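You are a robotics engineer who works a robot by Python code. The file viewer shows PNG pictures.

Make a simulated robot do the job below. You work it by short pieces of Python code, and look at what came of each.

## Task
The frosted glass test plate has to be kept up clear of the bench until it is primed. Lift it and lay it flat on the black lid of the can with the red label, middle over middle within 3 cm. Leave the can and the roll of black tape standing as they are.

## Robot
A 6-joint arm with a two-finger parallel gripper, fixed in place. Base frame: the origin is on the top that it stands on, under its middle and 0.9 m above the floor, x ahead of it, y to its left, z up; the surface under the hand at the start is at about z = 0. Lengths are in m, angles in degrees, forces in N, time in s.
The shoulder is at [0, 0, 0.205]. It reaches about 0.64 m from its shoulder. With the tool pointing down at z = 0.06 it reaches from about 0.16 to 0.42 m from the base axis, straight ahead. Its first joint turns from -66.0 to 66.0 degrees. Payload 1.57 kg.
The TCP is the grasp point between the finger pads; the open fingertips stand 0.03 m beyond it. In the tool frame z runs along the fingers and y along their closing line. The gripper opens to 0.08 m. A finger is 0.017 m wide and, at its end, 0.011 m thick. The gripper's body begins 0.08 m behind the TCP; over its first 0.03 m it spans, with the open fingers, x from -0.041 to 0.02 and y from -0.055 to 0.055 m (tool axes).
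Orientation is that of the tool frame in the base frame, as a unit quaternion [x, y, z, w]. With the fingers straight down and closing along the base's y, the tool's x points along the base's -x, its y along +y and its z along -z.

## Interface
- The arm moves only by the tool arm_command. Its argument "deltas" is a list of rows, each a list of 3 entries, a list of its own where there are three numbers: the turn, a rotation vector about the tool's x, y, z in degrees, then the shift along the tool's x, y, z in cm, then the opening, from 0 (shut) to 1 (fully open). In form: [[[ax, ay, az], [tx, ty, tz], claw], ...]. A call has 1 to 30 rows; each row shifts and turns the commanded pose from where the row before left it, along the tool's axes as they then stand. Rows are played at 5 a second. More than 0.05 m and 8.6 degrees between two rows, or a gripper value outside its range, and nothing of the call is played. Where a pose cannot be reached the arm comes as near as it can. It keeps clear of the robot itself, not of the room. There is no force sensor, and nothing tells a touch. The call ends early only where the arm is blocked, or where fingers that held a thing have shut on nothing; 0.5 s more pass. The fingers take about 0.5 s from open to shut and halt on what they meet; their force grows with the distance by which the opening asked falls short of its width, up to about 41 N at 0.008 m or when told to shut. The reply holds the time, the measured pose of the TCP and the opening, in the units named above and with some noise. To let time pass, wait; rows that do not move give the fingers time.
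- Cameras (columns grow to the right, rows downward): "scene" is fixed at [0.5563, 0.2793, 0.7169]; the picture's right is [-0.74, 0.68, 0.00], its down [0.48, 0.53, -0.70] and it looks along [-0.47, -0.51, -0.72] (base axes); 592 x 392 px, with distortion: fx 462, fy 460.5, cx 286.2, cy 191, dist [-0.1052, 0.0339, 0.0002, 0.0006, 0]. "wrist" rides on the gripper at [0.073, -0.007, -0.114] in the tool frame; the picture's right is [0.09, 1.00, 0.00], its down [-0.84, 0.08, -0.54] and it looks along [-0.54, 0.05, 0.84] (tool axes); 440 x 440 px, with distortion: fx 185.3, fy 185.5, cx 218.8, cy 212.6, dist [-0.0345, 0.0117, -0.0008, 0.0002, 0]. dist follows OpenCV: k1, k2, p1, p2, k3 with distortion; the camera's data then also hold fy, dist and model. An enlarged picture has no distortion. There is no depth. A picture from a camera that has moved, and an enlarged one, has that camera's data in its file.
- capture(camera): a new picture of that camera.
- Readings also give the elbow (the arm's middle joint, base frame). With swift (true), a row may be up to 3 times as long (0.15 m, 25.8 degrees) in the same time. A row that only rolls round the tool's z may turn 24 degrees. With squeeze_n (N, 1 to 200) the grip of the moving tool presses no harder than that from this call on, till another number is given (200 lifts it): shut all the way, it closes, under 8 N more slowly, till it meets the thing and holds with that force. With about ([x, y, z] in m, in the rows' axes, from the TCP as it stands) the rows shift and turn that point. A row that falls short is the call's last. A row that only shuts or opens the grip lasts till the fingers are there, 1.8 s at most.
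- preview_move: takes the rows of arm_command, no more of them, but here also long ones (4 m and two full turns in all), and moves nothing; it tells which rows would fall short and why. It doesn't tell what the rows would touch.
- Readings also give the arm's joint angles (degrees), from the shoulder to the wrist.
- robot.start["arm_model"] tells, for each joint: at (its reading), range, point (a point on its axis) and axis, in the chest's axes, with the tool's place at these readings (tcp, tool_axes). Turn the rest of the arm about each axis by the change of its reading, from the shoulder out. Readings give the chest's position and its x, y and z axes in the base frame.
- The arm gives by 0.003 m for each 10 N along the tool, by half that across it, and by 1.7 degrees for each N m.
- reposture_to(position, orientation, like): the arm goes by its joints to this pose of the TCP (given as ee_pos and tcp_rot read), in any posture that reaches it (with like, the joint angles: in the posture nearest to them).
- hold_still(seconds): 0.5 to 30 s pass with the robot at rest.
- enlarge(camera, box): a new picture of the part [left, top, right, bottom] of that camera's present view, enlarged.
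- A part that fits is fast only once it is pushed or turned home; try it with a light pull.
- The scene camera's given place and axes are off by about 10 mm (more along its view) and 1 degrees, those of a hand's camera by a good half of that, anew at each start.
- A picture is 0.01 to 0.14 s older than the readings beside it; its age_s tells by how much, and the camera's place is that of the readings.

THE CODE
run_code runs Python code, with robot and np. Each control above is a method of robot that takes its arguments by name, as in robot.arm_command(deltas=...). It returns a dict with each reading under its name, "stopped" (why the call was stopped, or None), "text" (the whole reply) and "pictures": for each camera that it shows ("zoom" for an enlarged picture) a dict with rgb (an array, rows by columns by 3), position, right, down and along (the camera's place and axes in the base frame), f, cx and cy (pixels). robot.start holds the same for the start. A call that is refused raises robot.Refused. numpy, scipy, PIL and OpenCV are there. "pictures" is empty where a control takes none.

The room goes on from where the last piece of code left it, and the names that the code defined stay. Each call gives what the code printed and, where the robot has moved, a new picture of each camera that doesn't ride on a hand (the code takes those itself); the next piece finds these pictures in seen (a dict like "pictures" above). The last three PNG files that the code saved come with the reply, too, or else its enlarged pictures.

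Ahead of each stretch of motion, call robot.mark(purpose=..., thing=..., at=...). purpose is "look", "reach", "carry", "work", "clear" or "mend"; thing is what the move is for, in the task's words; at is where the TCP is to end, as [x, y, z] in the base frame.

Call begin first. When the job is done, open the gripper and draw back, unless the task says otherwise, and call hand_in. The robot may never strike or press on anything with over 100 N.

Request:
begin()

```text
The code runs in /workdir/runs/start0.
time: 0.0
ee_pos: [0.1435, -0.179, 0.2628]
tcp_rot: [0.0, 1.0, -0.001, 0.0]
grip_width: 0.0803
joint angles: [41.4, 3.4, 0.0, 79.4, 0.0, 97.2, -41.4]
elbow: [0.0277, -0.0227, 0.4303]
chest position: [-0.0005, -0.0001, 0.2063]
chest axes: [[1.0, 0.0, 0.0], [0.0, 1.0, 0.0], [0.0, 0.0, 1.0]]
at 0 s; pictures: scene
```

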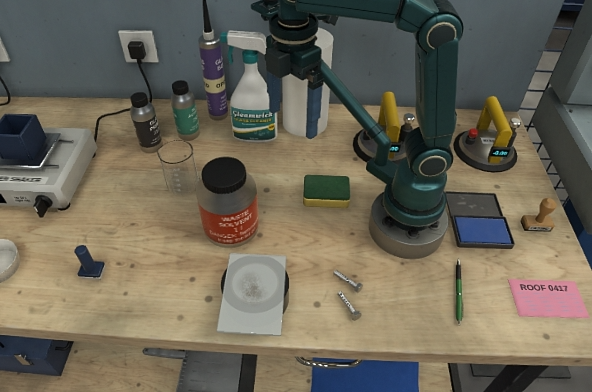

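```python
from PIL import Image
import cv2
print({k:(v if k!='pictures' else None) for k,v in robot.start.items()})
p=robot.start['pictures']['scene']
print({k:v for k,v in p.items() if k!='rgb'})
z1=robot.enlarge(camera='scene',box=[200,235,310,345])
z2=robot.enlarge(camera='scene',box=[175,145,285,255])
w=robot.capture(camera='wrist')
for n,z in (('z1',z1),('z2',z2)):
    q=z['pictures']['zoom']; print({k:v for k,v in q.items() if k!='rgb'}, q['rgb'].shape)
    Image.fromarray(q['rgb']).save(n+'.png')
q=w['pictures']['wrist']; print({k:v for k,v in q.items() if k!='rgb'})
Image.fromarray(q['rgb']).resize((880,880),Image.LANCZOS).save('w0.png')
```

```text
{'stopped': None, 'text': 'time: 0.0\nee_pos: [0.1435, -0.179, 0.2628]\ntcp_rot: [0.0, 1.0, -0.001, 0.0]\ngrip_width: 0.0803\njoint angles: [41.4, 3.4, 0.0, 79.4, 0.0, 97.2, -41.4]\nelbow: [0.0277, -0.0227, 0.4303]\nchest position: [-0.0005, -0.0001, 0.2063]\nchest axes: [[1.0, 0.0, 0.0], [0.0, 1.0, 0.0], [0.0, 0.0, 1.0]]', 'time': 0.0, 'ee_pos': [0.1435, -0.179, 0.2628], 'tcp_rot': [0.0, 1.0, -0.001, 0.0], 'grip_width': 0.0803, 'joint angles': [41.4, 3.4, 0.0, 79.4, 0.0, 97.2, -41.4], 'elbow': [0.0277, -0.0227, 0.4303], 'chest position': [-0.0005, -0.0001, 0.2063], 'chest axes': [[1.0, 0.0, 0.0], [0.0, 1.0, 0.0], [0.0, 0.0, 1.0]], 'pictures': None, 'arm_model': {'at': [41.37, 3.4, 0.0, 79.37, -0.01, 97.21, -41.36], 'range': [[-64.0, 64.0], [-84.0, 118.0], [0.0, 0.0], [2.0, 147.0], [-164.0, 164.0], [-115.0, 115.0], [-172.0, 172.0]], 'point': [[0.0, 0.0, -0.105], [0.0, 0.0, 0.0], [0.003, -0.0027, 0.0679], [0.0277, -0.0244, 0.225], [0.0715, -0.063, 0.2561], [0.1426, -0.1795, 0.2726], [0.1426, -0.1795, 0.2136]], 'axis': [[0.0, 0.0, -1.0], [0.661, 0.7504, 0.0], [0.0, 0.0, 0.0], [0.661, 0.7504, 0.0], [0.7445, -0.6557, 0.1258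], [0.661, 0.7504, -0.0001], [0.0001, -0.0002, -1.0]], 'slides': [False, False, False, False, False, False, False], 'tcp': [0.1426, -0.1795, 0.0586], 'tool_axes': [[-1.0, 0.0002, -0.0001], [0.0002, 1.0, -0.0002], [0.0001, -0.0002, -1.0]]}}
{'position': array([0.5563, 0.2793, 0.7169]), 'right': array([-0.7378,  0.6751,  0.    ]), 'down': array([ 0.4842,  0.5291, -0.6969]), 'along': array([-0.4704, -0.5141, -0.7172]), 'f': 462.0, 'cx': 286.2, 'cy': 191.0, 'fy': 460.5, 'dist': array([-0.1052,  0.0339,  0.0002,  0.0006,  0.    ]), 'model': 'radial', 'age_s': 0.112}
{'position': array([0.5563, 0.2793, 0.7169]), 'right': array([-0.7378,  0.6751,  0.    ]), 'down': array([ 0.4842,  0.5291, -0.6969]), 'along': array([-0.4704, -0.5141, -0.7172]), 'f': 1609.8, 'cx': 406.6, 'cy': -154.2, 'age_s': 0.112} (393, 592, 3)
{'position': array([0.5563, 0.2793, 0.7169]), 'right': array([-0.7378,  0.6751,  0.    ]), 'down': array([ 0.4842,  0.5291, -0.6969]), 'along': array([-0.4704, -0.5141, -0.7172]), 'f': 1629.1, 'cx': 495.6, 'cy': 164.0, 'age_s': 0.112} (393, 592, 3)
{'position': array([ 0.0714, -0.186 ,  0.3779]), 'right': array([-0.0928,  0.9957, -0.001 ]), 'down': array([0.8363, 0.0785, 0.5428]), 'along': array([ 0.5405,  0.0495, -0.8399]), 'f': 185.3, 'cx': 218.8, 'cy': 212.6, 'fy': 185.5, 'dist': array([-0.0345,  0.0117, -0.0008,  0.0002,  0.    ]), 'model': 'radial', 'age_s': 0.138}
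at 0 s; pictures: z1.png, z2.png, w0.png
```

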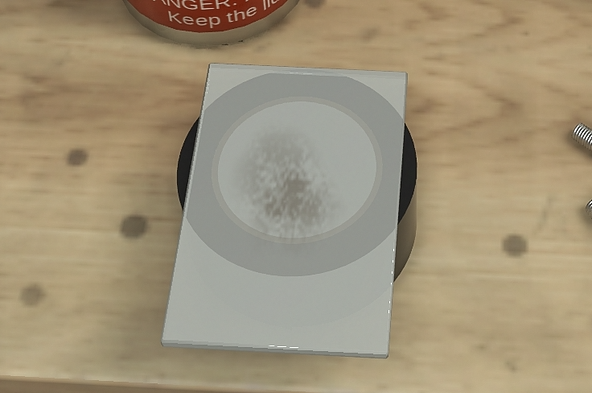

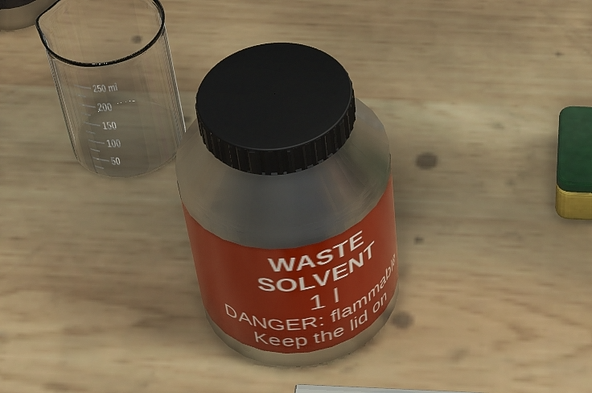

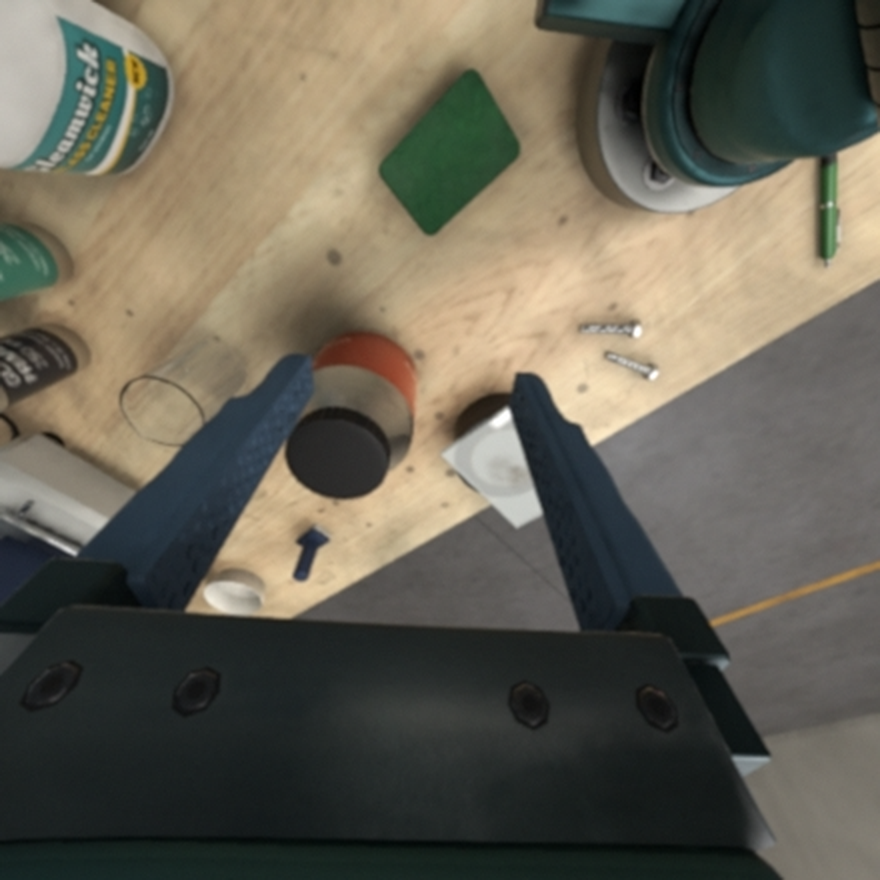

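```python
def ray(p,u,v):
    fx=p['f']; fy=p.get('fy',fx)
    if 'dist' in p and p['dist'] is not None:
        K=np.array([[fx,0,p['cx']],[0,fy,p['cy']],[0,0,1.]])
        x,y=cv2.undistortPoints(np.array([[[u,v]]],float),K,np.array(p['dist'],float))[0,0]
    else:
        x,y=(u-p['cx'])/fx,(v-p['cy'])/fy
    d=np.array(p['along'])+x*np.array(p['right'])+y*np.array(p['down'])
    return np.array(p['position']),d/np.linalg.norm(d)
def atz(p,u,v,z):
    o,d=ray(p,u,v); return o+d*(z-o[2])/d[2]
def proj(p,X):
    X=np.atleast_2d(X)-p['position']
    x=X@p['right']/(X@p['along']); y=X@p['down']/(X@p['along'])
    if 'dist' in p:
        k1,k2,p1,p2,k3=p['dist']; r2=x*x+y*y; s=1+k1*r2+k2*r2*r2+k3*r2**3
        x,y=x*s+2*p1*x*y+p2*(r2+2*x*x),y*s+p1*(r2+2*y*y)+2*p2*x*y
    return np.stack([p['f']*x+p['cx'],p.get('fy',p['f'])*y+p['cy']],1)
def tri(*rs):
    A=np.zeros((3,3));b=np.zeros(3)
    for o,d in rs:
        M=np.eye(3)-np.outer(d,d);A+=M;b+=M@o
    X=np.linalg.solve(A,b)
    return X,[np.linalg.norm(np.cross(X-o,d)) for o,d in rs]
Z1=z1['pictures']['zoom'];Z2=z2['pictures']['zoom'];W0=w['pictures']['wrist'];S0=robot.start['pictures']['scene']
np.set_printoptions(precision=4,suppress=True)
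for z in (0.03,0.05,0.07):
    c=np.array([atz(Z1,u,v,z) for u,v in [(209,64),(408,72),(387,354),(162,341)]])
    print(z,c,[np.linalg.norm(c[i]-c[(i+1)%4]) for i in range(4)])
print(tri(ray(Z1,209,64),ray(W0,443/2,455/2)))
print(tri(ray(Z1,162,341),ray(W0,517/2,527/2)))
print(tri(ray(Z2,275,95),ray(W0,337/2,457/2)))
a=robot.enlarge(camera='wrist',box=[205,180,295,270])['pictures']['zoom']
b=robot.enlarge(camera='wrist',box=[125,155,225,255])['pictures']['zoom']
Image.fromarray(a['rgb']).resize((880,880),Image.LANCZOS).save('a.png');Image.fromarray(b['rgb']).resize((880,880),Image.LANCZOS).save('b.png')
print(a['rgb'].shape)
Image.fromarray(S0['rgb']).resize((1776,1176),Image.LANCZOS).save('s.png')
```

```text
0.03 [[ 0.2904 -0.1652  0.03  ]
 [ 0.2167 -0.0908  0.03  ]
 [ 0.3301  0.0189  0.03  ]
 [ 0.4019 -0.0554  0.03  ]] [np.float64(0.10474600486672198), np.float64(0.15780877514885944), np.float64(0.10331369861930499), np.float64(0.15653170109782766)]
0.05 [[ 0.2981 -0.1523  0.05  ]
 [ 0.2266 -0.08    0.05  ]
 [ 0.3367  0.0265  0.05  ]
 [ 0.4064 -0.0457  0.05  ]] [np.float64(0.10169618670201906), np.float64(0.15321396440060323), np.float64(0.10030558394120612), np.float64(0.15197407404591826)]
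0.07 [[ 0.3059 -0.1393  0.07  ]
 [ 0.2365 -0.0692  0.07  ]
 [ 0.3433  0.0341  0.07  ]
 [ 0.4109 -0.0359  0.07  ]] [np.float64(0.09864636853731616), np.float64(0.14861915365234699), np.float64(0.09729746926310733), np.float64(0.1474164469940089)]
(array([ 0.3059, -0.1521,  0.0623]), [np.float64(0.00776979710437707), np.float64(0.0077697971043771035)])
(array([ 0.4122, -0.0487,  0.0586]), [np.float64(0.007825794186216893), np.float64(0.007825794186216855)])
(array([ 0.2405, -0.2381,  0.1605]), [np.float64(0.007464419363786463), np.float64(0.007464419363786482)])
(440, 440, 3)
at 0 s; pictures: a.png, b.png, s.png
```

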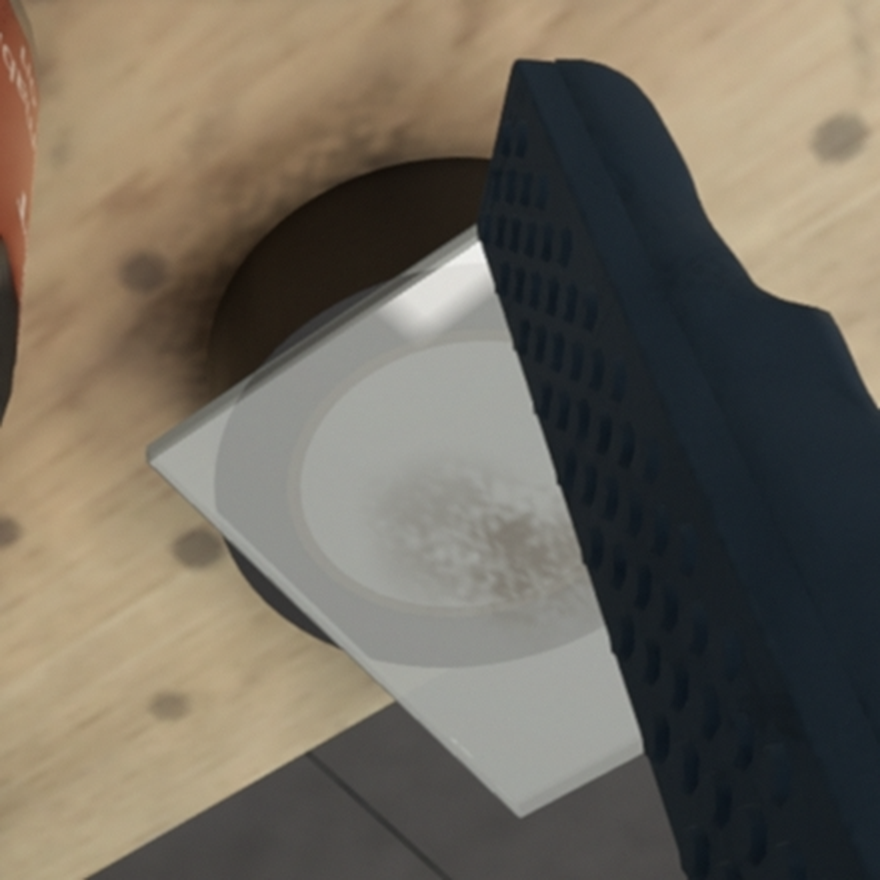

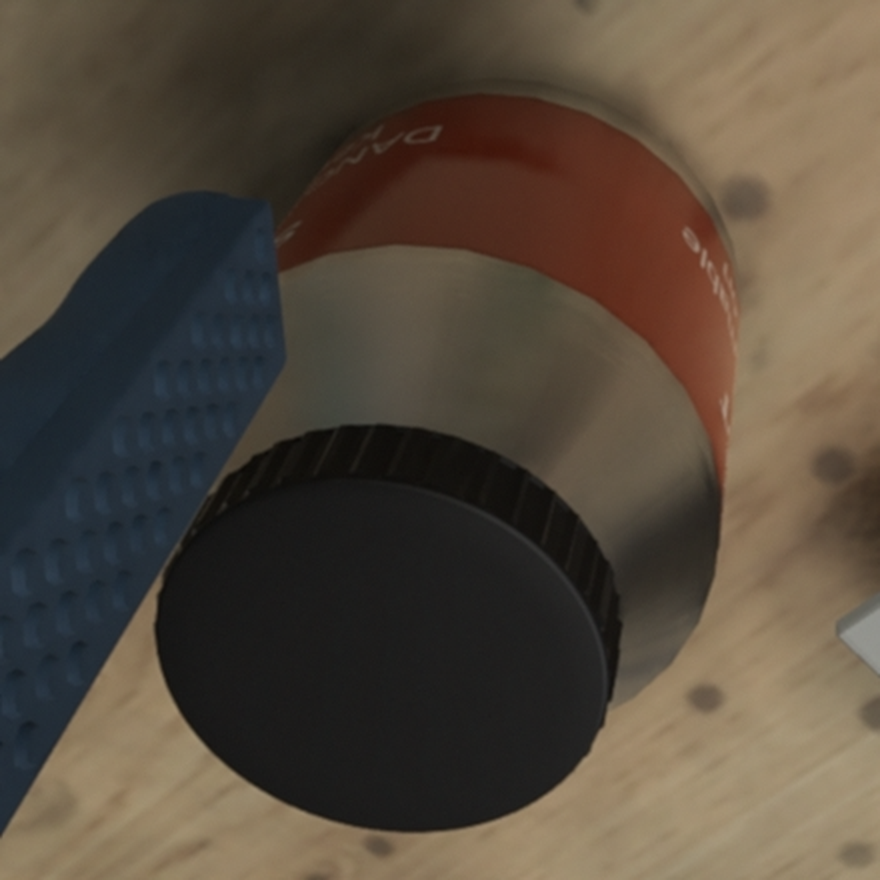

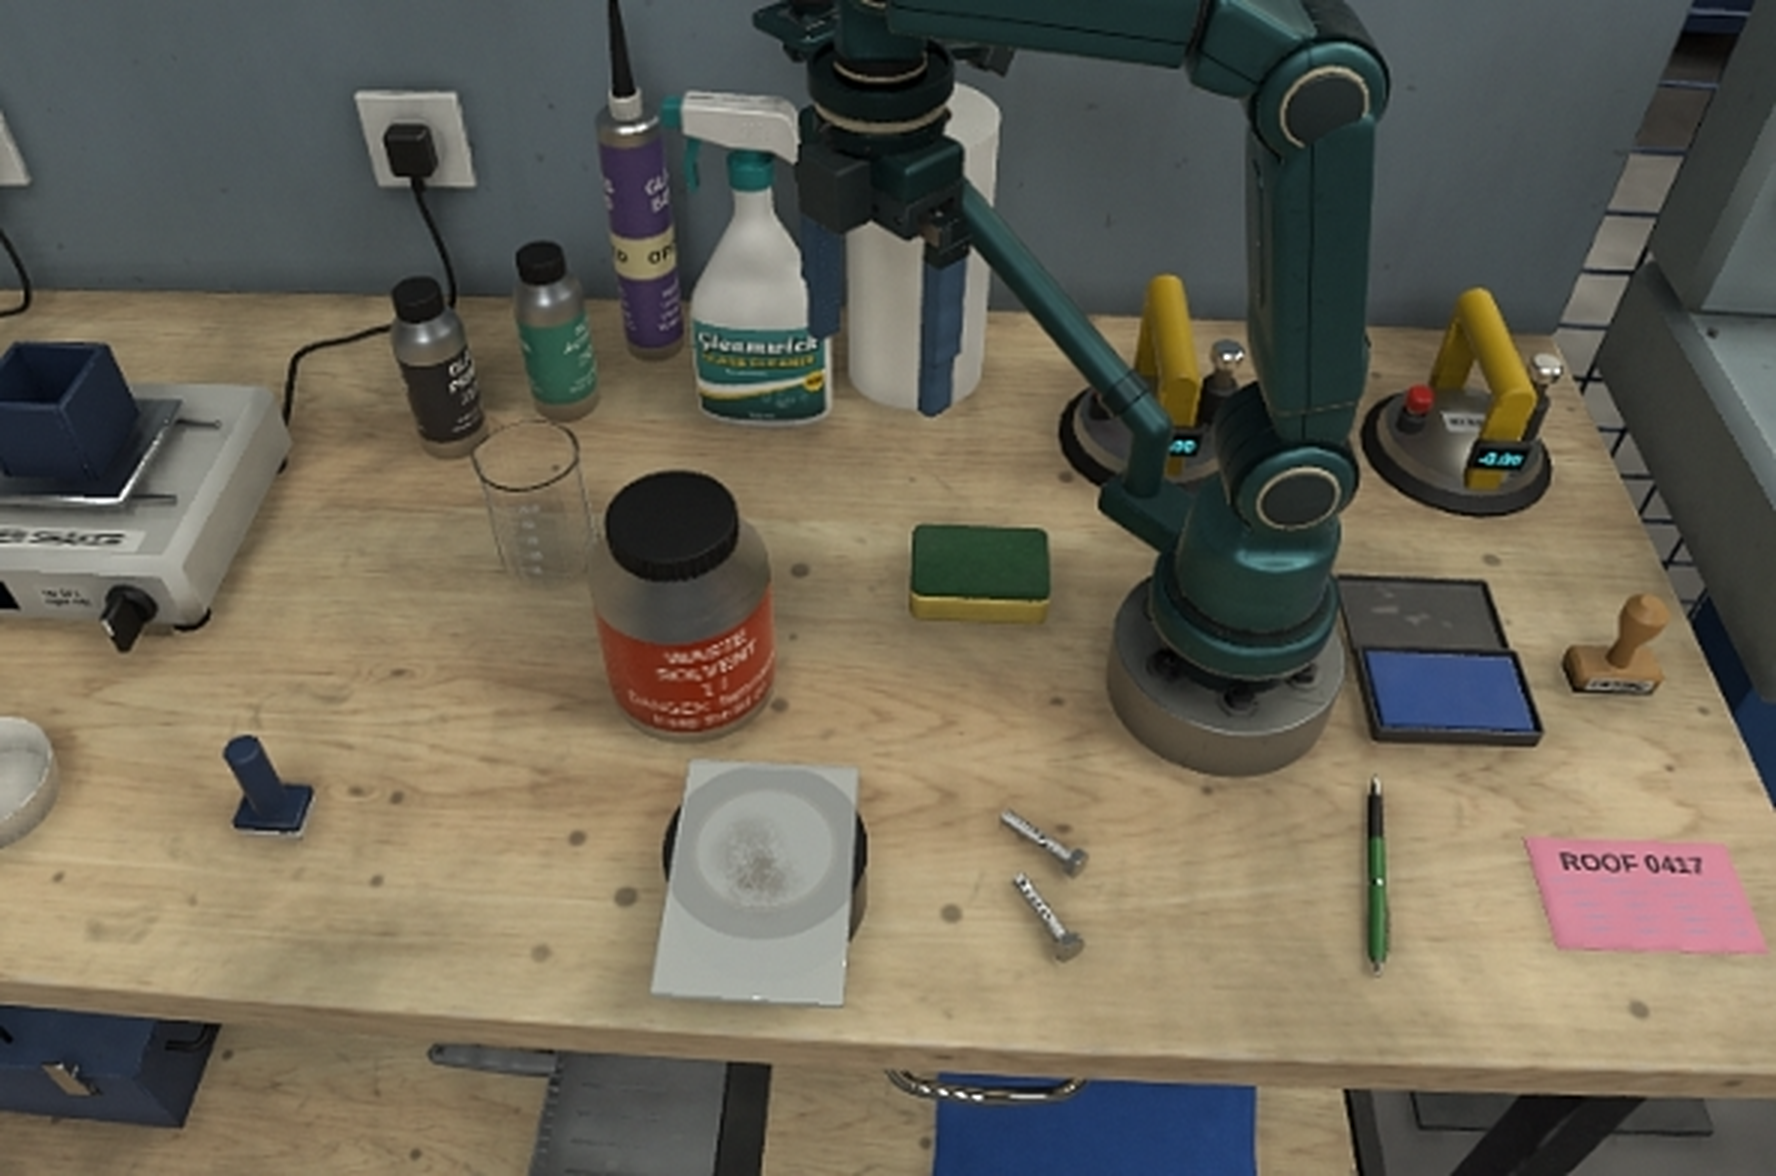

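```python
def zoom(cam,box,name=None,scale=2):
    q=robot.enlarge(camera=cam,box=box)['pictures']['zoom']
    if name:
        h,w_=q['rgb'].shape[:2]
        Image.fromarray(q['rgb']).resize((w_*scale,h*scale),Image.LANCZOS).save(name)
    return q
Zh=zoom('scene',[220,0,440,145],'h.png')
Zb=zoom('scene',[330,160,480,260],'b.png')
Ze=zoom('scene',[205,295,305,361],'e.png')
print(proj(S0,np.array([[0.0714,-0.186,0.378],[0.1435,-0.179,0.2628],[0.1435,-0.139,0.2328],[0,0,0],[0,0,0.205]])))
for uv in [(10,329),(280,346),(580,360)]: print(atz(S0,*uv,0))
```

```text
[[314.2597  34.2934]
 [283.26   114.4871]
 [299.7253 140.0369]
 [396.9863 232.0427]
 [417.7789 155.3162]]
[ 0.6658 -0.3112 -0.    ]
[0.3344 0.0216 0.    ]
[-0.0084  0.3823 -0.    ]
at 0 s; pictures: h.png, b.png, e.png
```

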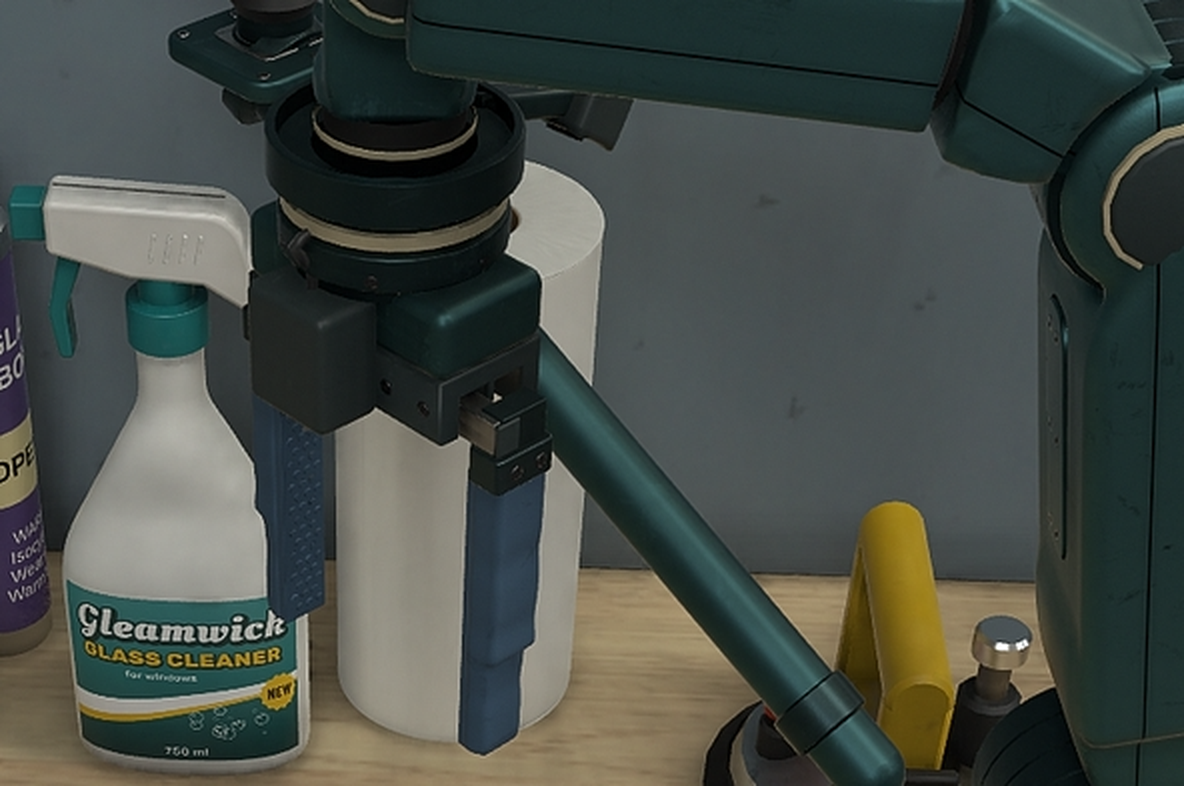

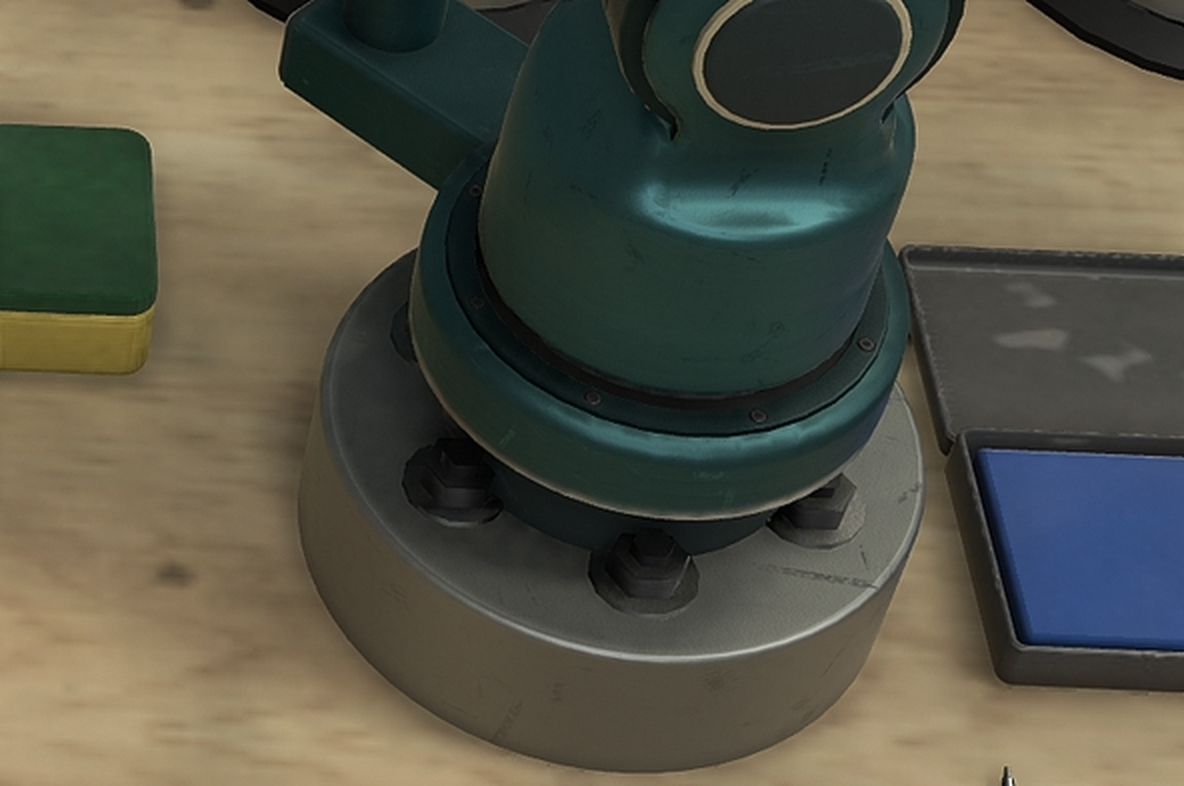

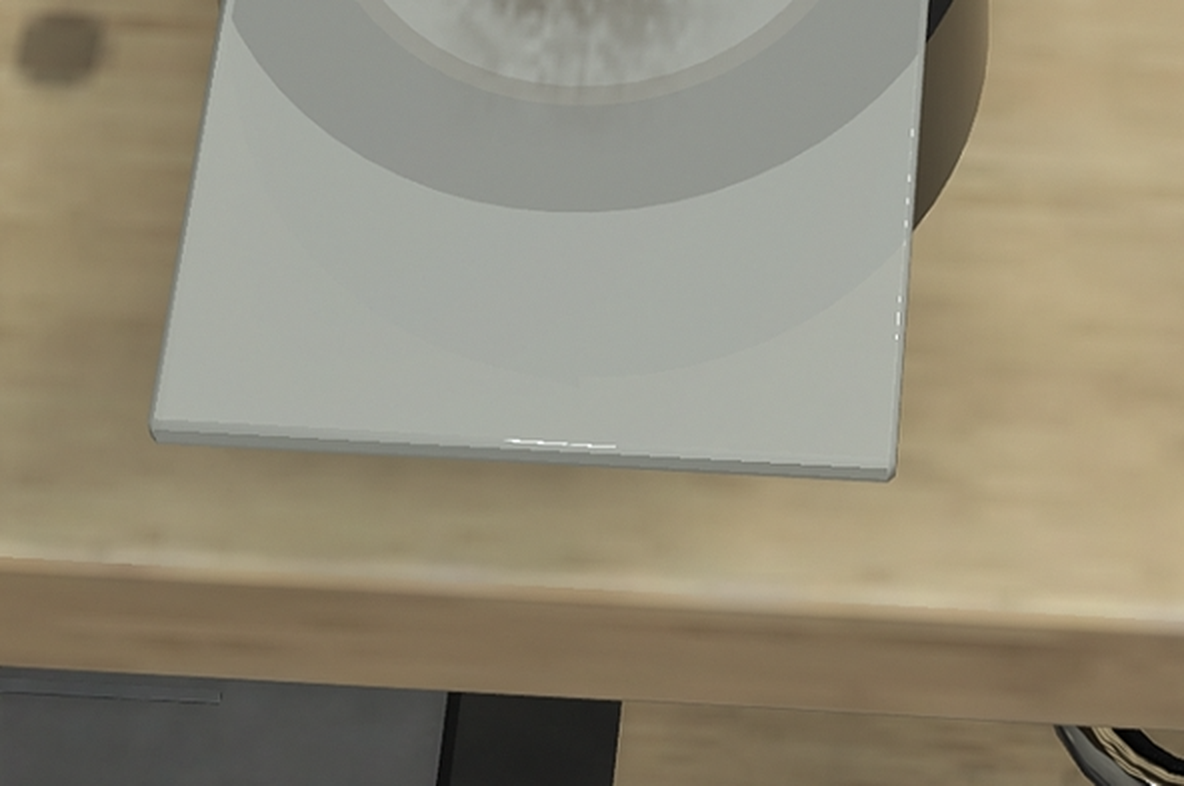

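```python
from scipy import ndimage as ndi
def blob(cam,P,u,v,h):
    q=robot.enlarge(camera=cam,box=[u-h,v-h,u+h,v+h])['pictures']['zoom']
    o,d=ray(P,u,v); c=proj(q,o+d)[0]
    s=q['f']/P['f']
    g=q['rgb'].astype(float)[:,:,0]
    g1=ndi.gaussian_filter(g,s*0.6); 
    yy,xx=np.mgrid[:g.shape[0],:g.shape[1]]
    for it in range(3):
        r=np.hypot(xx-c[0],yy-c[1])
        bg=np.median(g1[(r>4*s)&(r<6*s)])
        m=r<4.5*s
        mn=g1[r<2*s].min()
        lab,n=ndi.label(m&(g1<(bg+mn)/2))
        k=lab[np.unravel_index(np.argmin(np.where(r<2*s,g1,999)),g.shape)]
        c=np.array([xx[lab==k].mean(),yy[lab==k].mean()])
    im=q['rgb'].copy(); cv2.drawMarker(im,(int(round(c[0])),int(round(c[1]))),(255,0,0),0,10,1)
    R=int(8*s); t=cv2.getRectSubPix(im,(2*R,2*R),(float(c[0]),float(c[1])))
    return np.array([(c[0]-q['cx'])/q['f'],(c[1]-q['cy'])/q['f']]),cv2.resize(t,(120,120))
pairs=[((799,570),(334,257)),((777,704),(419,355)),((951,913),(582,387)),((1057,701),(563,219)),((577,838),(410,470)),((625,897),(450,472)),((540,953),(444,503)),((396,797),(334,505)),((376,881),(369,526))]
KN=[];rows=[[],[]]
for s_,w_ in pairs:
    a_,ta=blob('scene',S0,s_[0]/3-1/3,s_[1]/3-1/3,30); b_,tb=blob('wrist',W0,w_[0]/2-.25,w_[1]/2-.25,36)
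    KN.append((a_,b_)); rows[0].append(ta); rows[1].append(tb)
    print(atz(S0,s_[0]/3,s_[1]/3,0),atz(W0,w_[0]/2,w_[1]/2,0))
Image.fromarray(np.vstack([np.hstack(r) for r in rows])).save('k.png')
Zf=zoom('scene',[245,80,345,146],'f.png')
Wf=zoom('wrist',[120,150,300,330],'wf.png',3)
for q in (Zf,Wf): print(q['f'],q['cx'],q['cy'])
```

```text
[ 0.1158 -0.2659  0.    ] [ 0.1355 -0.2788  0.    ]
[ 0.2077 -0.1816 -0.    ] [ 0.2265 -0.1922  0.    ]
[0.2341 0.0072 0.    ] [ 0.2475 -0.0042  0.    ]
[ 0.0692 -0.0581  0.    ] [ 0.0842 -0.0718  0.    ]
[ 0.3665 -0.1836  0.    ] [ 0.3879 -0.1934  0.    ]
[ 0.3691 -0.1301  0.    ] [ 0.3864 -0.1406 -0.    ]
[ 0.4278 -0.1328  0.    ] [ 0.4434 -0.1427 -0.    ]
[ 0.435  -0.2859  0.    ] [ 0.4624 -0.2975 -0.    ]
[ 0.4754 -0.2395  0.    ] [ 0.5009 -0.2484  0.    ]
2706.6 244.0 657.2
444.5 241.7 152.1
at 0 s; pictures: k.png, f.png, wf.png
```

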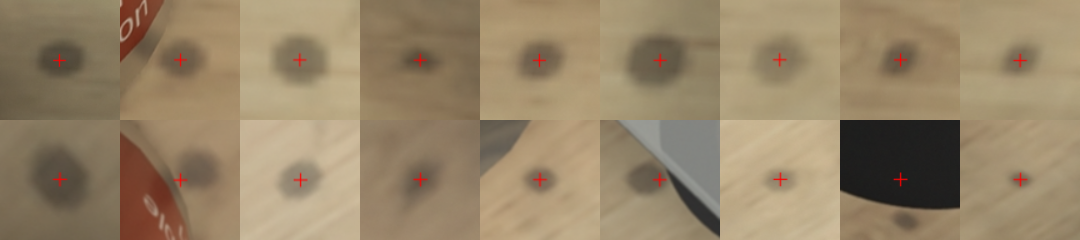

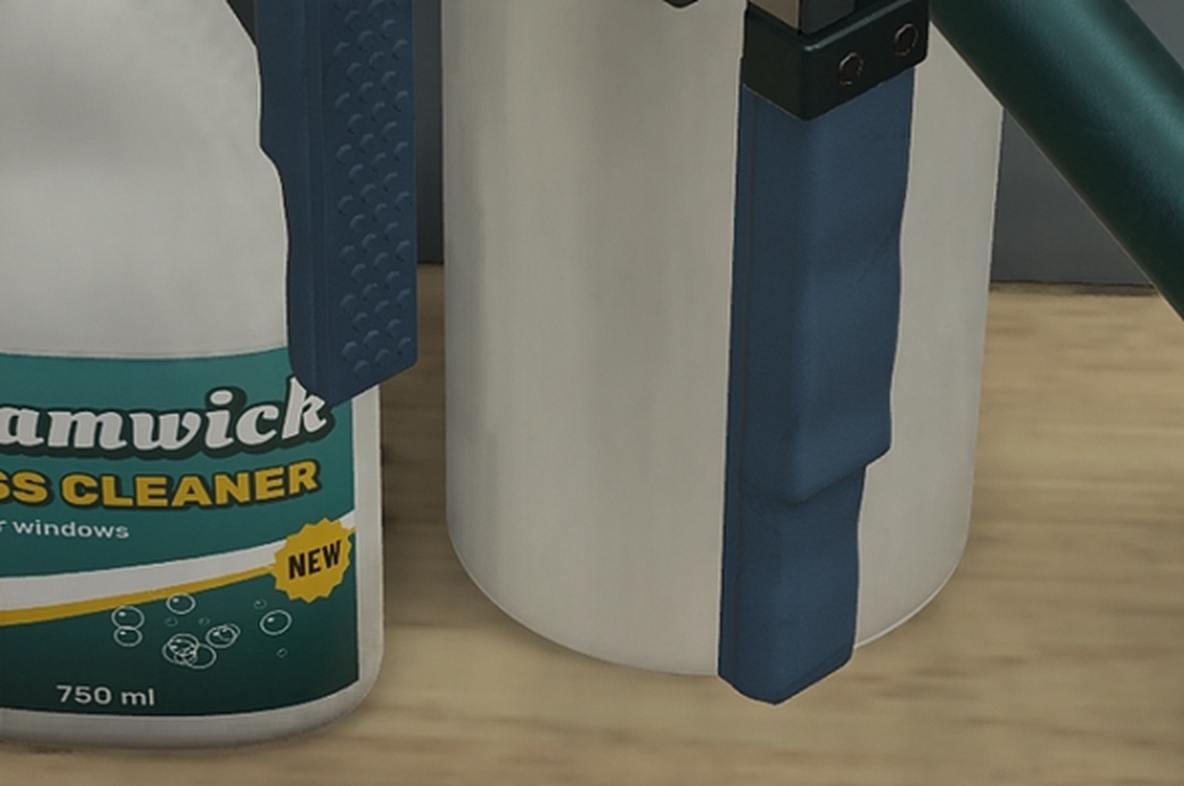

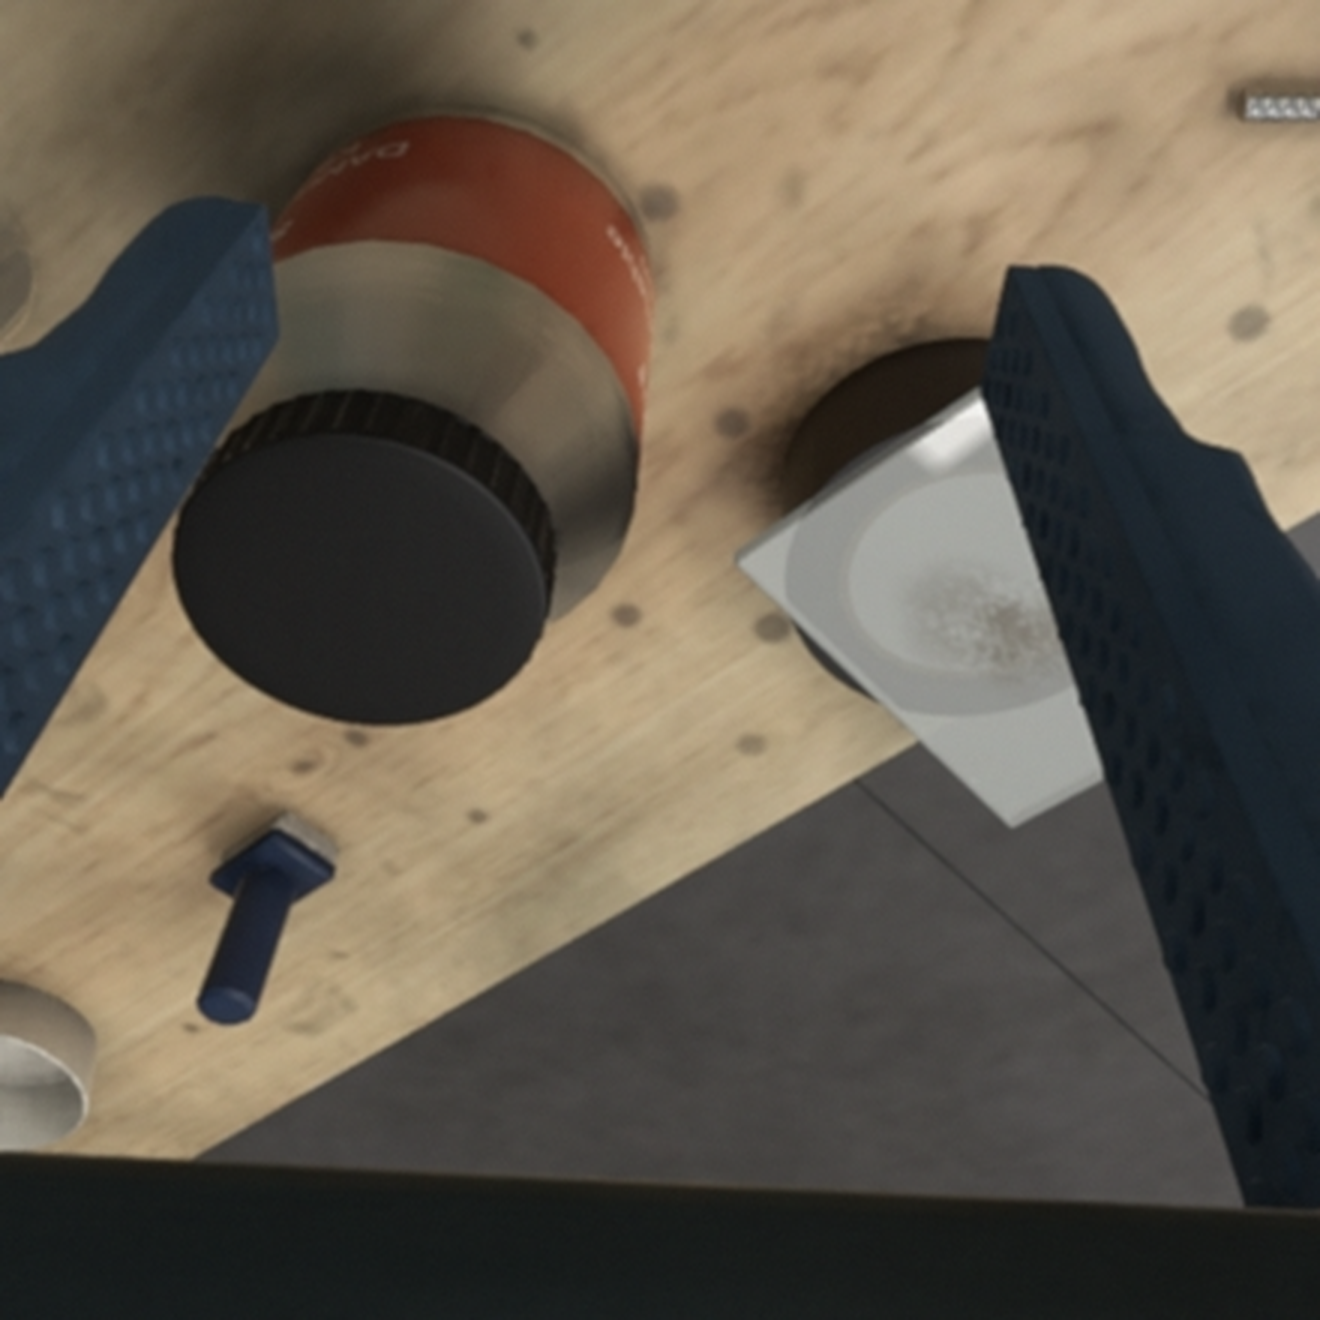

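```python
from scipy.spatial.transform import Rotation as Rot
from scipy.optimize import least_squares
def nrm(q,u,v,s=1):
    u=(u+.5)/s-.5; v=(v+.5)/s-.5
    o,d=ray(q,u,v); return np.array([d@q['right'],d@q['down']])/(d@q['along']) if 'dist' in q else np.array([(u-q['cx'])/q['f'],(v-q['cy'])/q['f']])
def camRT(q,c):
    R=np.stack([q['right'],q['down'],q['along']],1); U,_,V=np.linalg.svd(R); R=U@V
    return R@Rot.from_rotvec(c[3:]).as_matrix(), q['position']+R@c[:3]
def corr(q,c):
    R,t=camRT(q,c); q=dict(q); q.update(position=t,right=R[:,0],down=R[:,1],along=R[:,2]); return q
def pn(q,c,X):
    R,t=camRT(q,c); Y=(np.array(X)-t)@R; return Y[...,:2]/Y[...,2:]
def onz(q,c,n,z):
    R,t=camRT(q,c); d=R@np.r_[n,1]; s=(z-t[2])/d[2]; return t+d*s,s
def pose(r): return np.array(r['ee_pos']),Rot.from_quat(r['tcp_rot']).as_matrix()
P0,R0=pose(robot.start)
rs=[robot.capture(camera='wrist') for i in range(6)]
print([r.get('ee_pos') for r in rs], [r['pictures']['wrist']['position'] for r in rs])
Za=zoom('scene',[190,150,260,200],'lid.png')
Zp=zoom('scene',[205,245,305,340],'pl.png')
```

```text
[None, None, None, None, None, None] [array([ 0.0714, -0.186 ,  0.3779]), array([ 0.0714, -0.186 ,  0.3779]), array([ 0.0714, -0.186 ,  0.3779]), array([ 0.0714, -0.186 ,  0.3779]), array([ 0.0714, -0.186 ,  0.3779]), array([ 0.0714, -0.186 ,  0.3779])]
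at 0 s; pictures: lid.png, pl.png
```

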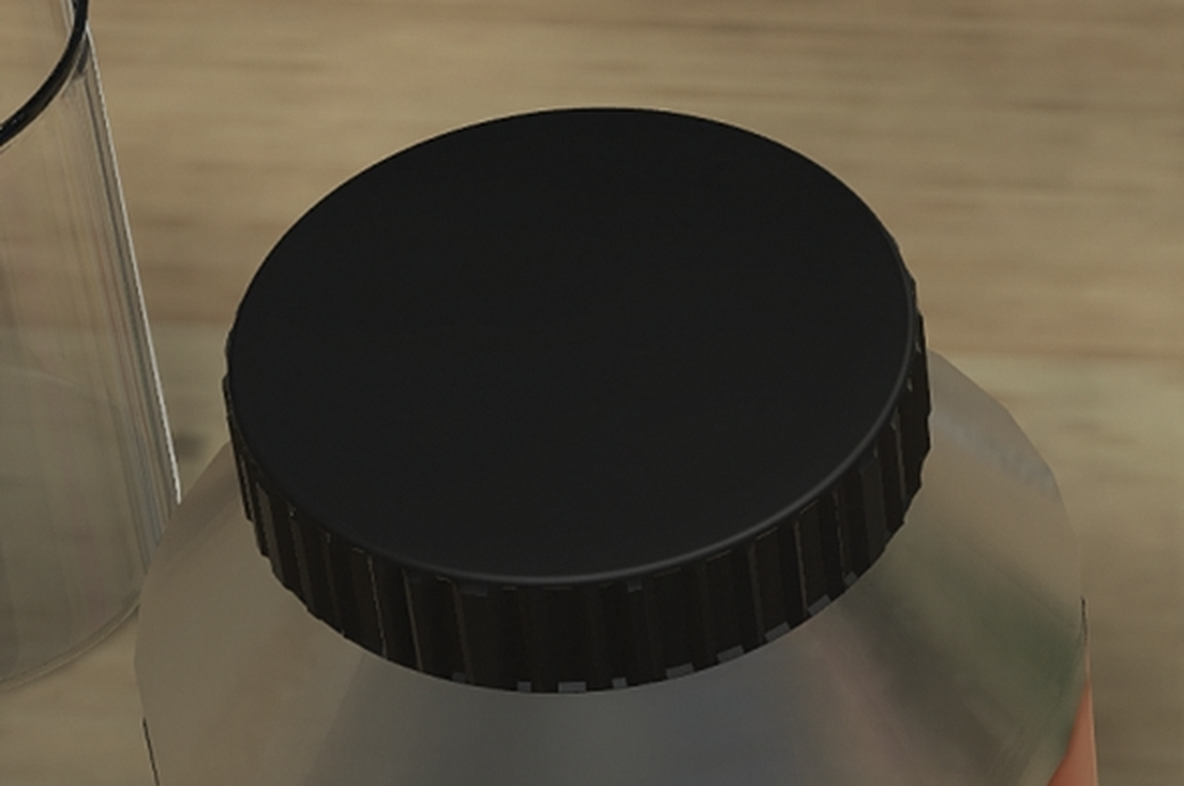

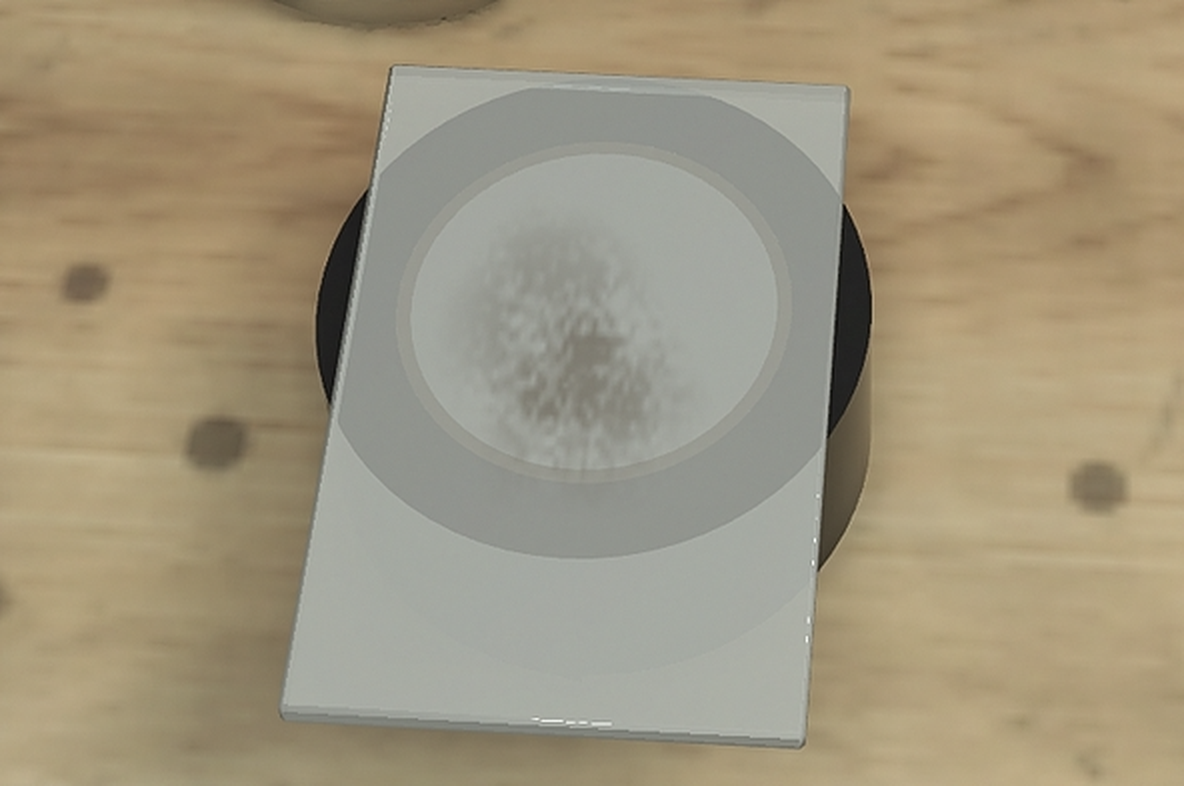

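```python
Wa,Wb=a,b
KN[1]=(KN[1][0],nrm(Wf,658,203,3)); KN[5]=(nrm(Zp,216,443,2),nrm(Wf,773,628,3)); KN[7]=(KN[7][0],nrm(Wf,356,738,3))
# observations: (cam type, cam dict, kind, key, normalized point, sigma)
OBS=[]
def ob(t,q,kind,key,pts,s,sig):
    for uv in pts: OBS.append((t,q,kind,key,nrm(q,uv[0],uv[1],s),sig))
for i,(a_,b_) in enumerate(KN):
    OBS.append(('s',S0,'knot',i,a_,0.0006)); OBS.append(('w',W0,'knot',i,b_,0.0012))
def ft(P,R,x,y): return P+R@np.array([x,y,0.03])
for (x,y),uv in [((.0085,-.04),(264,205)),((-.0085,-.04),(279,338)),((.0085,.04),(1009,266)),((-.0085,.04),(981,388))]:
    ob('w',Wf,'fix',ft(P0,R0,x,y),[uv],3,0.005)
for (x,y),uv in [((-.0085,-.04),(333,405)),((.0085,-.04),(417,364)),((-.0085,.04),(720,678))]:
    ob('s',Zf,'fix',ft(P0,R0,x,y),[uv],2,0.0015)
ob('s',Zb,'circ','base0',[(320,590),(400,687),(500,745),(640,772),(780,745),(860,680)],2,0.0012)
ob('s',Za,'circ','lid',[(231,380),(270,262),(400,152),(610,107),(780,150),(880,226),(912,320),(850,472),(740,543),(550,585),(400,565),(290,503)],2,0.0005)
ob('w',Wb,'circ','lid',[(157,620),(200,735),(300,810),(420,832),(530,803),(590,740),(608,670),(560,570),(470,503),(350,477),(230,505)],2,0.002)
for i,uv in enumerate([(392,64),(851,86),(805,739),(280,708)]): ob('s',Zp,'plate',(i,0),[uv],2,0.0005)
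ob('s',Ze,'plate',(2,1),[(893,482)],2,0.0005);ob('s',Ze,'plate',(3,1),[(152,442)],2,0.0005)
ob('w',Wa,'plate',(0,0),[(147,461)],2,0.0015);ob('w',Wa,'plate',(3,0),[(520,819)],2,0.0015)
ob('s',Zp,'circ','roll1',[(368,190),(330,252),(316,325),(331,403),(420,510),(580,558),(720,528),(829,436),(872,315),(845,205),(450,118),(780,133)],2,0.0006)
ob('w',Wa,'circ','roll1',[(215,480),(240,402),(260,590),(335,645),(450,667),(560,648),(330,307)],2,0.0015)
ob('w',Wa,'circ','roll0',[(460,157),(370,172),(290,213),(235,277)],2,0.002)
ob('s',Ze,'circ','roll0',[(915,229),(965,148),(580,379)],2,0.001)
names=dict(cs=np.zeros(6),cw=np.zeros(6),plate=np.array([.33,-.07,np.radians(44),.054,.15,.10,.004]),lid=np.array([.25,-.245,.16,.035]),roll=np.array([.32,-.085,.058]),base=np.array([.07]))
for i,(a_,b_) in enumerate(KN): names['k%d'%i]=onz(W0,np.zeros(6),b_,0)[0][:2]
def corner(pl,i,low=0):
    u=np.array([np.cos(pl[2]),np.sin(pl[2]),0]);v=np.array([-u[1],u[0],0])
    sx,sy=[(-1,-1),(-1,1),(1,1),(1,-1)][i]
    return np.array([pl[0],pl[1],pl[3]-low*pl[6]])+sx*u*pl[4]/2+sy*v*pl[5]/2
def circ(D,key):
    if key=='base0': return np.zeros(3),D['base'][0]
    if key=='lid': return D['lid'][:3],D['lid'][3]
    if key=='roll1': return np.r_[D['roll'][:2],D['plate'][3]-D['plate'][6]],D['roll'][2]
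    if key=='roll0': return np.r_[D['roll'][:2],0],D['roll'][2]
def solve(names,show=True):
    keys=list(names); sz=np.cumsum([0]+[len(names[k]) for k in keys])
    un=lambda x:{k:x[sz[i]:sz[i+1]] for i,k in enumerate(keys)}
    def each(D):
        out=[]
        for t,q,kind,key,n,sig in OBS:
            c=D['cs'] if t=='s' else D['cw']+(D['d'+t] if 'd'+t in D else 0)
            if kind=='circ':
                C,r=circ(D,key); th=np.linspace(0,2*np.pi,181)
                p=pn(q,c,C+r*np.stack([np.cos(th),np.sin(th),0*th],1))
                j=np.argmin(np.linalg.norm((p[1:]+p[:-1])/2-n,axis=1)); e=p[j+1]-p[j]; e/=np.linalg.norm(e)
                out.append(np.array([e[0]*(n-p[j])[1]-e[1]*(n-p[j])[0]])/sig); continue
            X=np.r_[D['k%d'%key],0] if kind=='knot' else key if kind=='fix' else D[key] if kind=='pt' else corner(D['plate'],*key)
            out.append((pn(q,c,X)-n)/sig)
        return out
    def res(x):
        D=un(x); r=each(D)
        r.append(D['cs']/np.array([.01,.01,.015,.015,.015,.015])); r.append(D['cw']/np.array([.005,.005,.007,.009,.009,.009]))
        for k in D:
            if k.startswith('dw'): r.append(D[k]/np.array([.0006]*3+[.002]*3))
        return np.concatenate(r)
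    s=least_squares(res,np.concatenate([names[k] for k in keys]),x_scale=0.01,loss='soft_l1',f_scale=2)
    D=un(s.x); sd=un(np.sqrt(np.diag(np.linalg.pinv(s.jac.T@s.jac))))
    for k in keys:
        if k[0]!='k': print(k,D[k],'+-',sd[k])
    print('cost',s.cost,len(s.fun))
    if show:
        for o,r in zip(OBS,each(D)):
            if np.abs(r).max()>2: print(o[0],o[2],o[3],r)
    return D
D=solve(names)
for i in range(4): print(corner(D['plate'],i))
SC=corr(S0,D['cs']);WC=corr(W0,D['cw'])
for uv in [(10,329),(280,346),(580,360)]: print(atz(SC,*uv,0))
for uv in [(300/2,617/2),(480/2,512/2),(878/2,280/2)]: print(atz(WC,*uv,0))
```

```text
cs [-0.0069 -0.0004  0.0109 -0.0114 -0.01   -0.0083] +- [0.0037 0.0028 0.0025 0.0032 0.0043 0.0038]
cw [ 0.01   -0.      0.0119  0.0028  0.001   0.0067] +- [0.0007 0.0006 0.0009 0.0025 0.0038 0.0044]
plate [ 0.3322 -0.0636  0.7832  0.0534  0.1482  0.0989  0.0051] +- [0.0011 0.0013 0.0055 0.0005 0.0006 0.0004 0.0005]
lid [ 0.2541 -0.2347  0.1513  0.038 ] +- [0.0007 0.0007 0.0005 0.0002]
roll [ 0.3181 -0.0776  0.057 ] +- [0.001  0.0012 0.0002]
base [0.0738] +- [0.0011]
cost 15.747355694192109 133
[ 0.3146 -0.151   0.0534]
[ 0.2447 -0.0809  0.0534]
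[0.3498 0.0237 0.0534]
[ 0.4196 -0.0464  0.0534]
[ 0.6775 -0.306   0.    ]
[0.3471 0.0177 0.    ]
[0.0054 0.3683 0.    ]
[ 0.7415 -0.3642  0.    ]
[ 0.4501 -0.0821  0.    ]
[0.1105 0.2555 0.    ]
at 0 s; pictures: none, as the robot has not moved
```

```python
AM=robot.start['arm_model']; CH=np.array([0,0,0.205])
IDX=[0,1,3,4,5,6]; RNG=np.array(AM['range'])[IDX]
def fk(q6,pts=False):
    q=np.zeros(7); q[IDX]=q6
    R=np.eye(3);t=np.zeros(3);out=[]
    for i in range(7):
        ax=np.array(AM['axis'][i]); p=np.array(AM['point'][i]); out.append(R@p+t+CH)
        if i==2: continue
        Ri=Rot.from_rotvec(ax/np.linalg.norm(ax)*np.radians(q[i]-AM['at'][i])).as_matrix()
        t=t+R@(p-Ri@p); R=R@Ri
    P=R@np.array(AM['tcp'])+t+CH; Rt=R@np.array(AM['tool_axes']).T
    return (P,Rt,out) if pts else (P,Rt)
def ik(P,R,q0):
    def f(q):
        p,r=fk(q); return np.r_[(p-P)*1000,np.degrees(Rot.from_matrix(r@R.T).as_rotvec())*3]
    s=least_squares(f,np.clip(q0,RNG[:,0]+.01,RNG[:,1]-.01),bounds=(RNG[:,0],RNG[:,1]))
    return s.x,np.linalg.norm(s.fun)
def Rside(phi,pitch=0,sgn=-1):
    ph,pi=np.radians([phi,pitch]); z=np.array([np.sin(ph)*np.cos(pi),-np.cos(ph)*np.cos(pi),-np.sin(pi)])
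    y=np.array([0,0,sgn*1.]); y-=z*(y@z); y/=np.linalg.norm(y); return np.stack([np.cross(y,z),y,z],1)
Q0=np.array(robot.start['joint angles'])[IDX]
rng=np.random.default_rng(0)
def allik(P,R,n=14):
    S=[]
    for i in range(n):
        q,e=ik(P,R,rng.uniform(RNG[:,0],RNG[:,1]))
        if e<.5 and not any(np.abs(q-s).max()<2 for s in S): S.append(q)
    return S
pc=D['plate'][:2]; lc=D['lid'][:2]
np.set_printoptions(precision=3,suppress=True,linewidth=150)
for phi in (-10,0,10,20,30,45):
    R=Rside(phi); tip=np.array([0.346,-0.016,0.051])+np.array([0.0005*phi,-0.0001*phi,0]); P=tip-0.03*R[:,2]
    print(phi,P,[np.round(s) for s in allik(P,R)])
    P2=P+np.r_[lc-pc,0.103]; print('   place',P2,[np.round(s) for s in allik(P2,R)])
```

```text
-10 [0.346 0.015 0.051] []
   place [ 0.268 -0.156  0.154] [array([  -8.,   56.,   85.,  104., -101., -128.]), array([-13.,  53., 110., -68.,  96.,  75.])]
0 [0.346 0.014 0.051] []
   place [ 0.268 -0.157  0.154] [array([ -11.,   51.,   99.,   99.,  -95., -120.]), array([-14.,  49., 124., -76.,  92.,  83.])]
10 [0.346 0.013 0.051] [array([-38.,  90.,  58., -65., 105.,  61.]), array([ -34.,   94.,   28.,  103., -111., -146.])]
   place [ 0.268 -0.158  0.154] [array([-13.,  45., 136., -87.,  90.,  91.]), array([ -12.,   48.,  112.,   92.,  -91., -111.])]
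20 [0.346 0.01  0.051] [array([-40.,  81.,  81., -71.,  96.,  74.]), array([ -36.,   84.,   54.,  102., -101., -131.])]
   place [ 0.268 -0.161  0.154] [array([ -13.,   46.,  124.,   83.,  -89., -101.])]
30 [0.346 0.007 0.051] [array([-40.,  76.,  99., -80.,  91.,  85.]), array([ -38.,   78.,   72.,   97.,  -94., -119.])]
   place [ 0.268 -0.164  0.154] [array([-12.,  46., 135.,  72., -90., -90.])]
45 [0.347 0.001 0.051] [array([ -39.,   74.,   94.,   84.,  -89., -102.]), array([-36.,  72., 119., -98.,  92., 101.])]
   place [ 0.269 -0.17   0.154] []
at 0 s; pictures: none, as the robot has not moved
```

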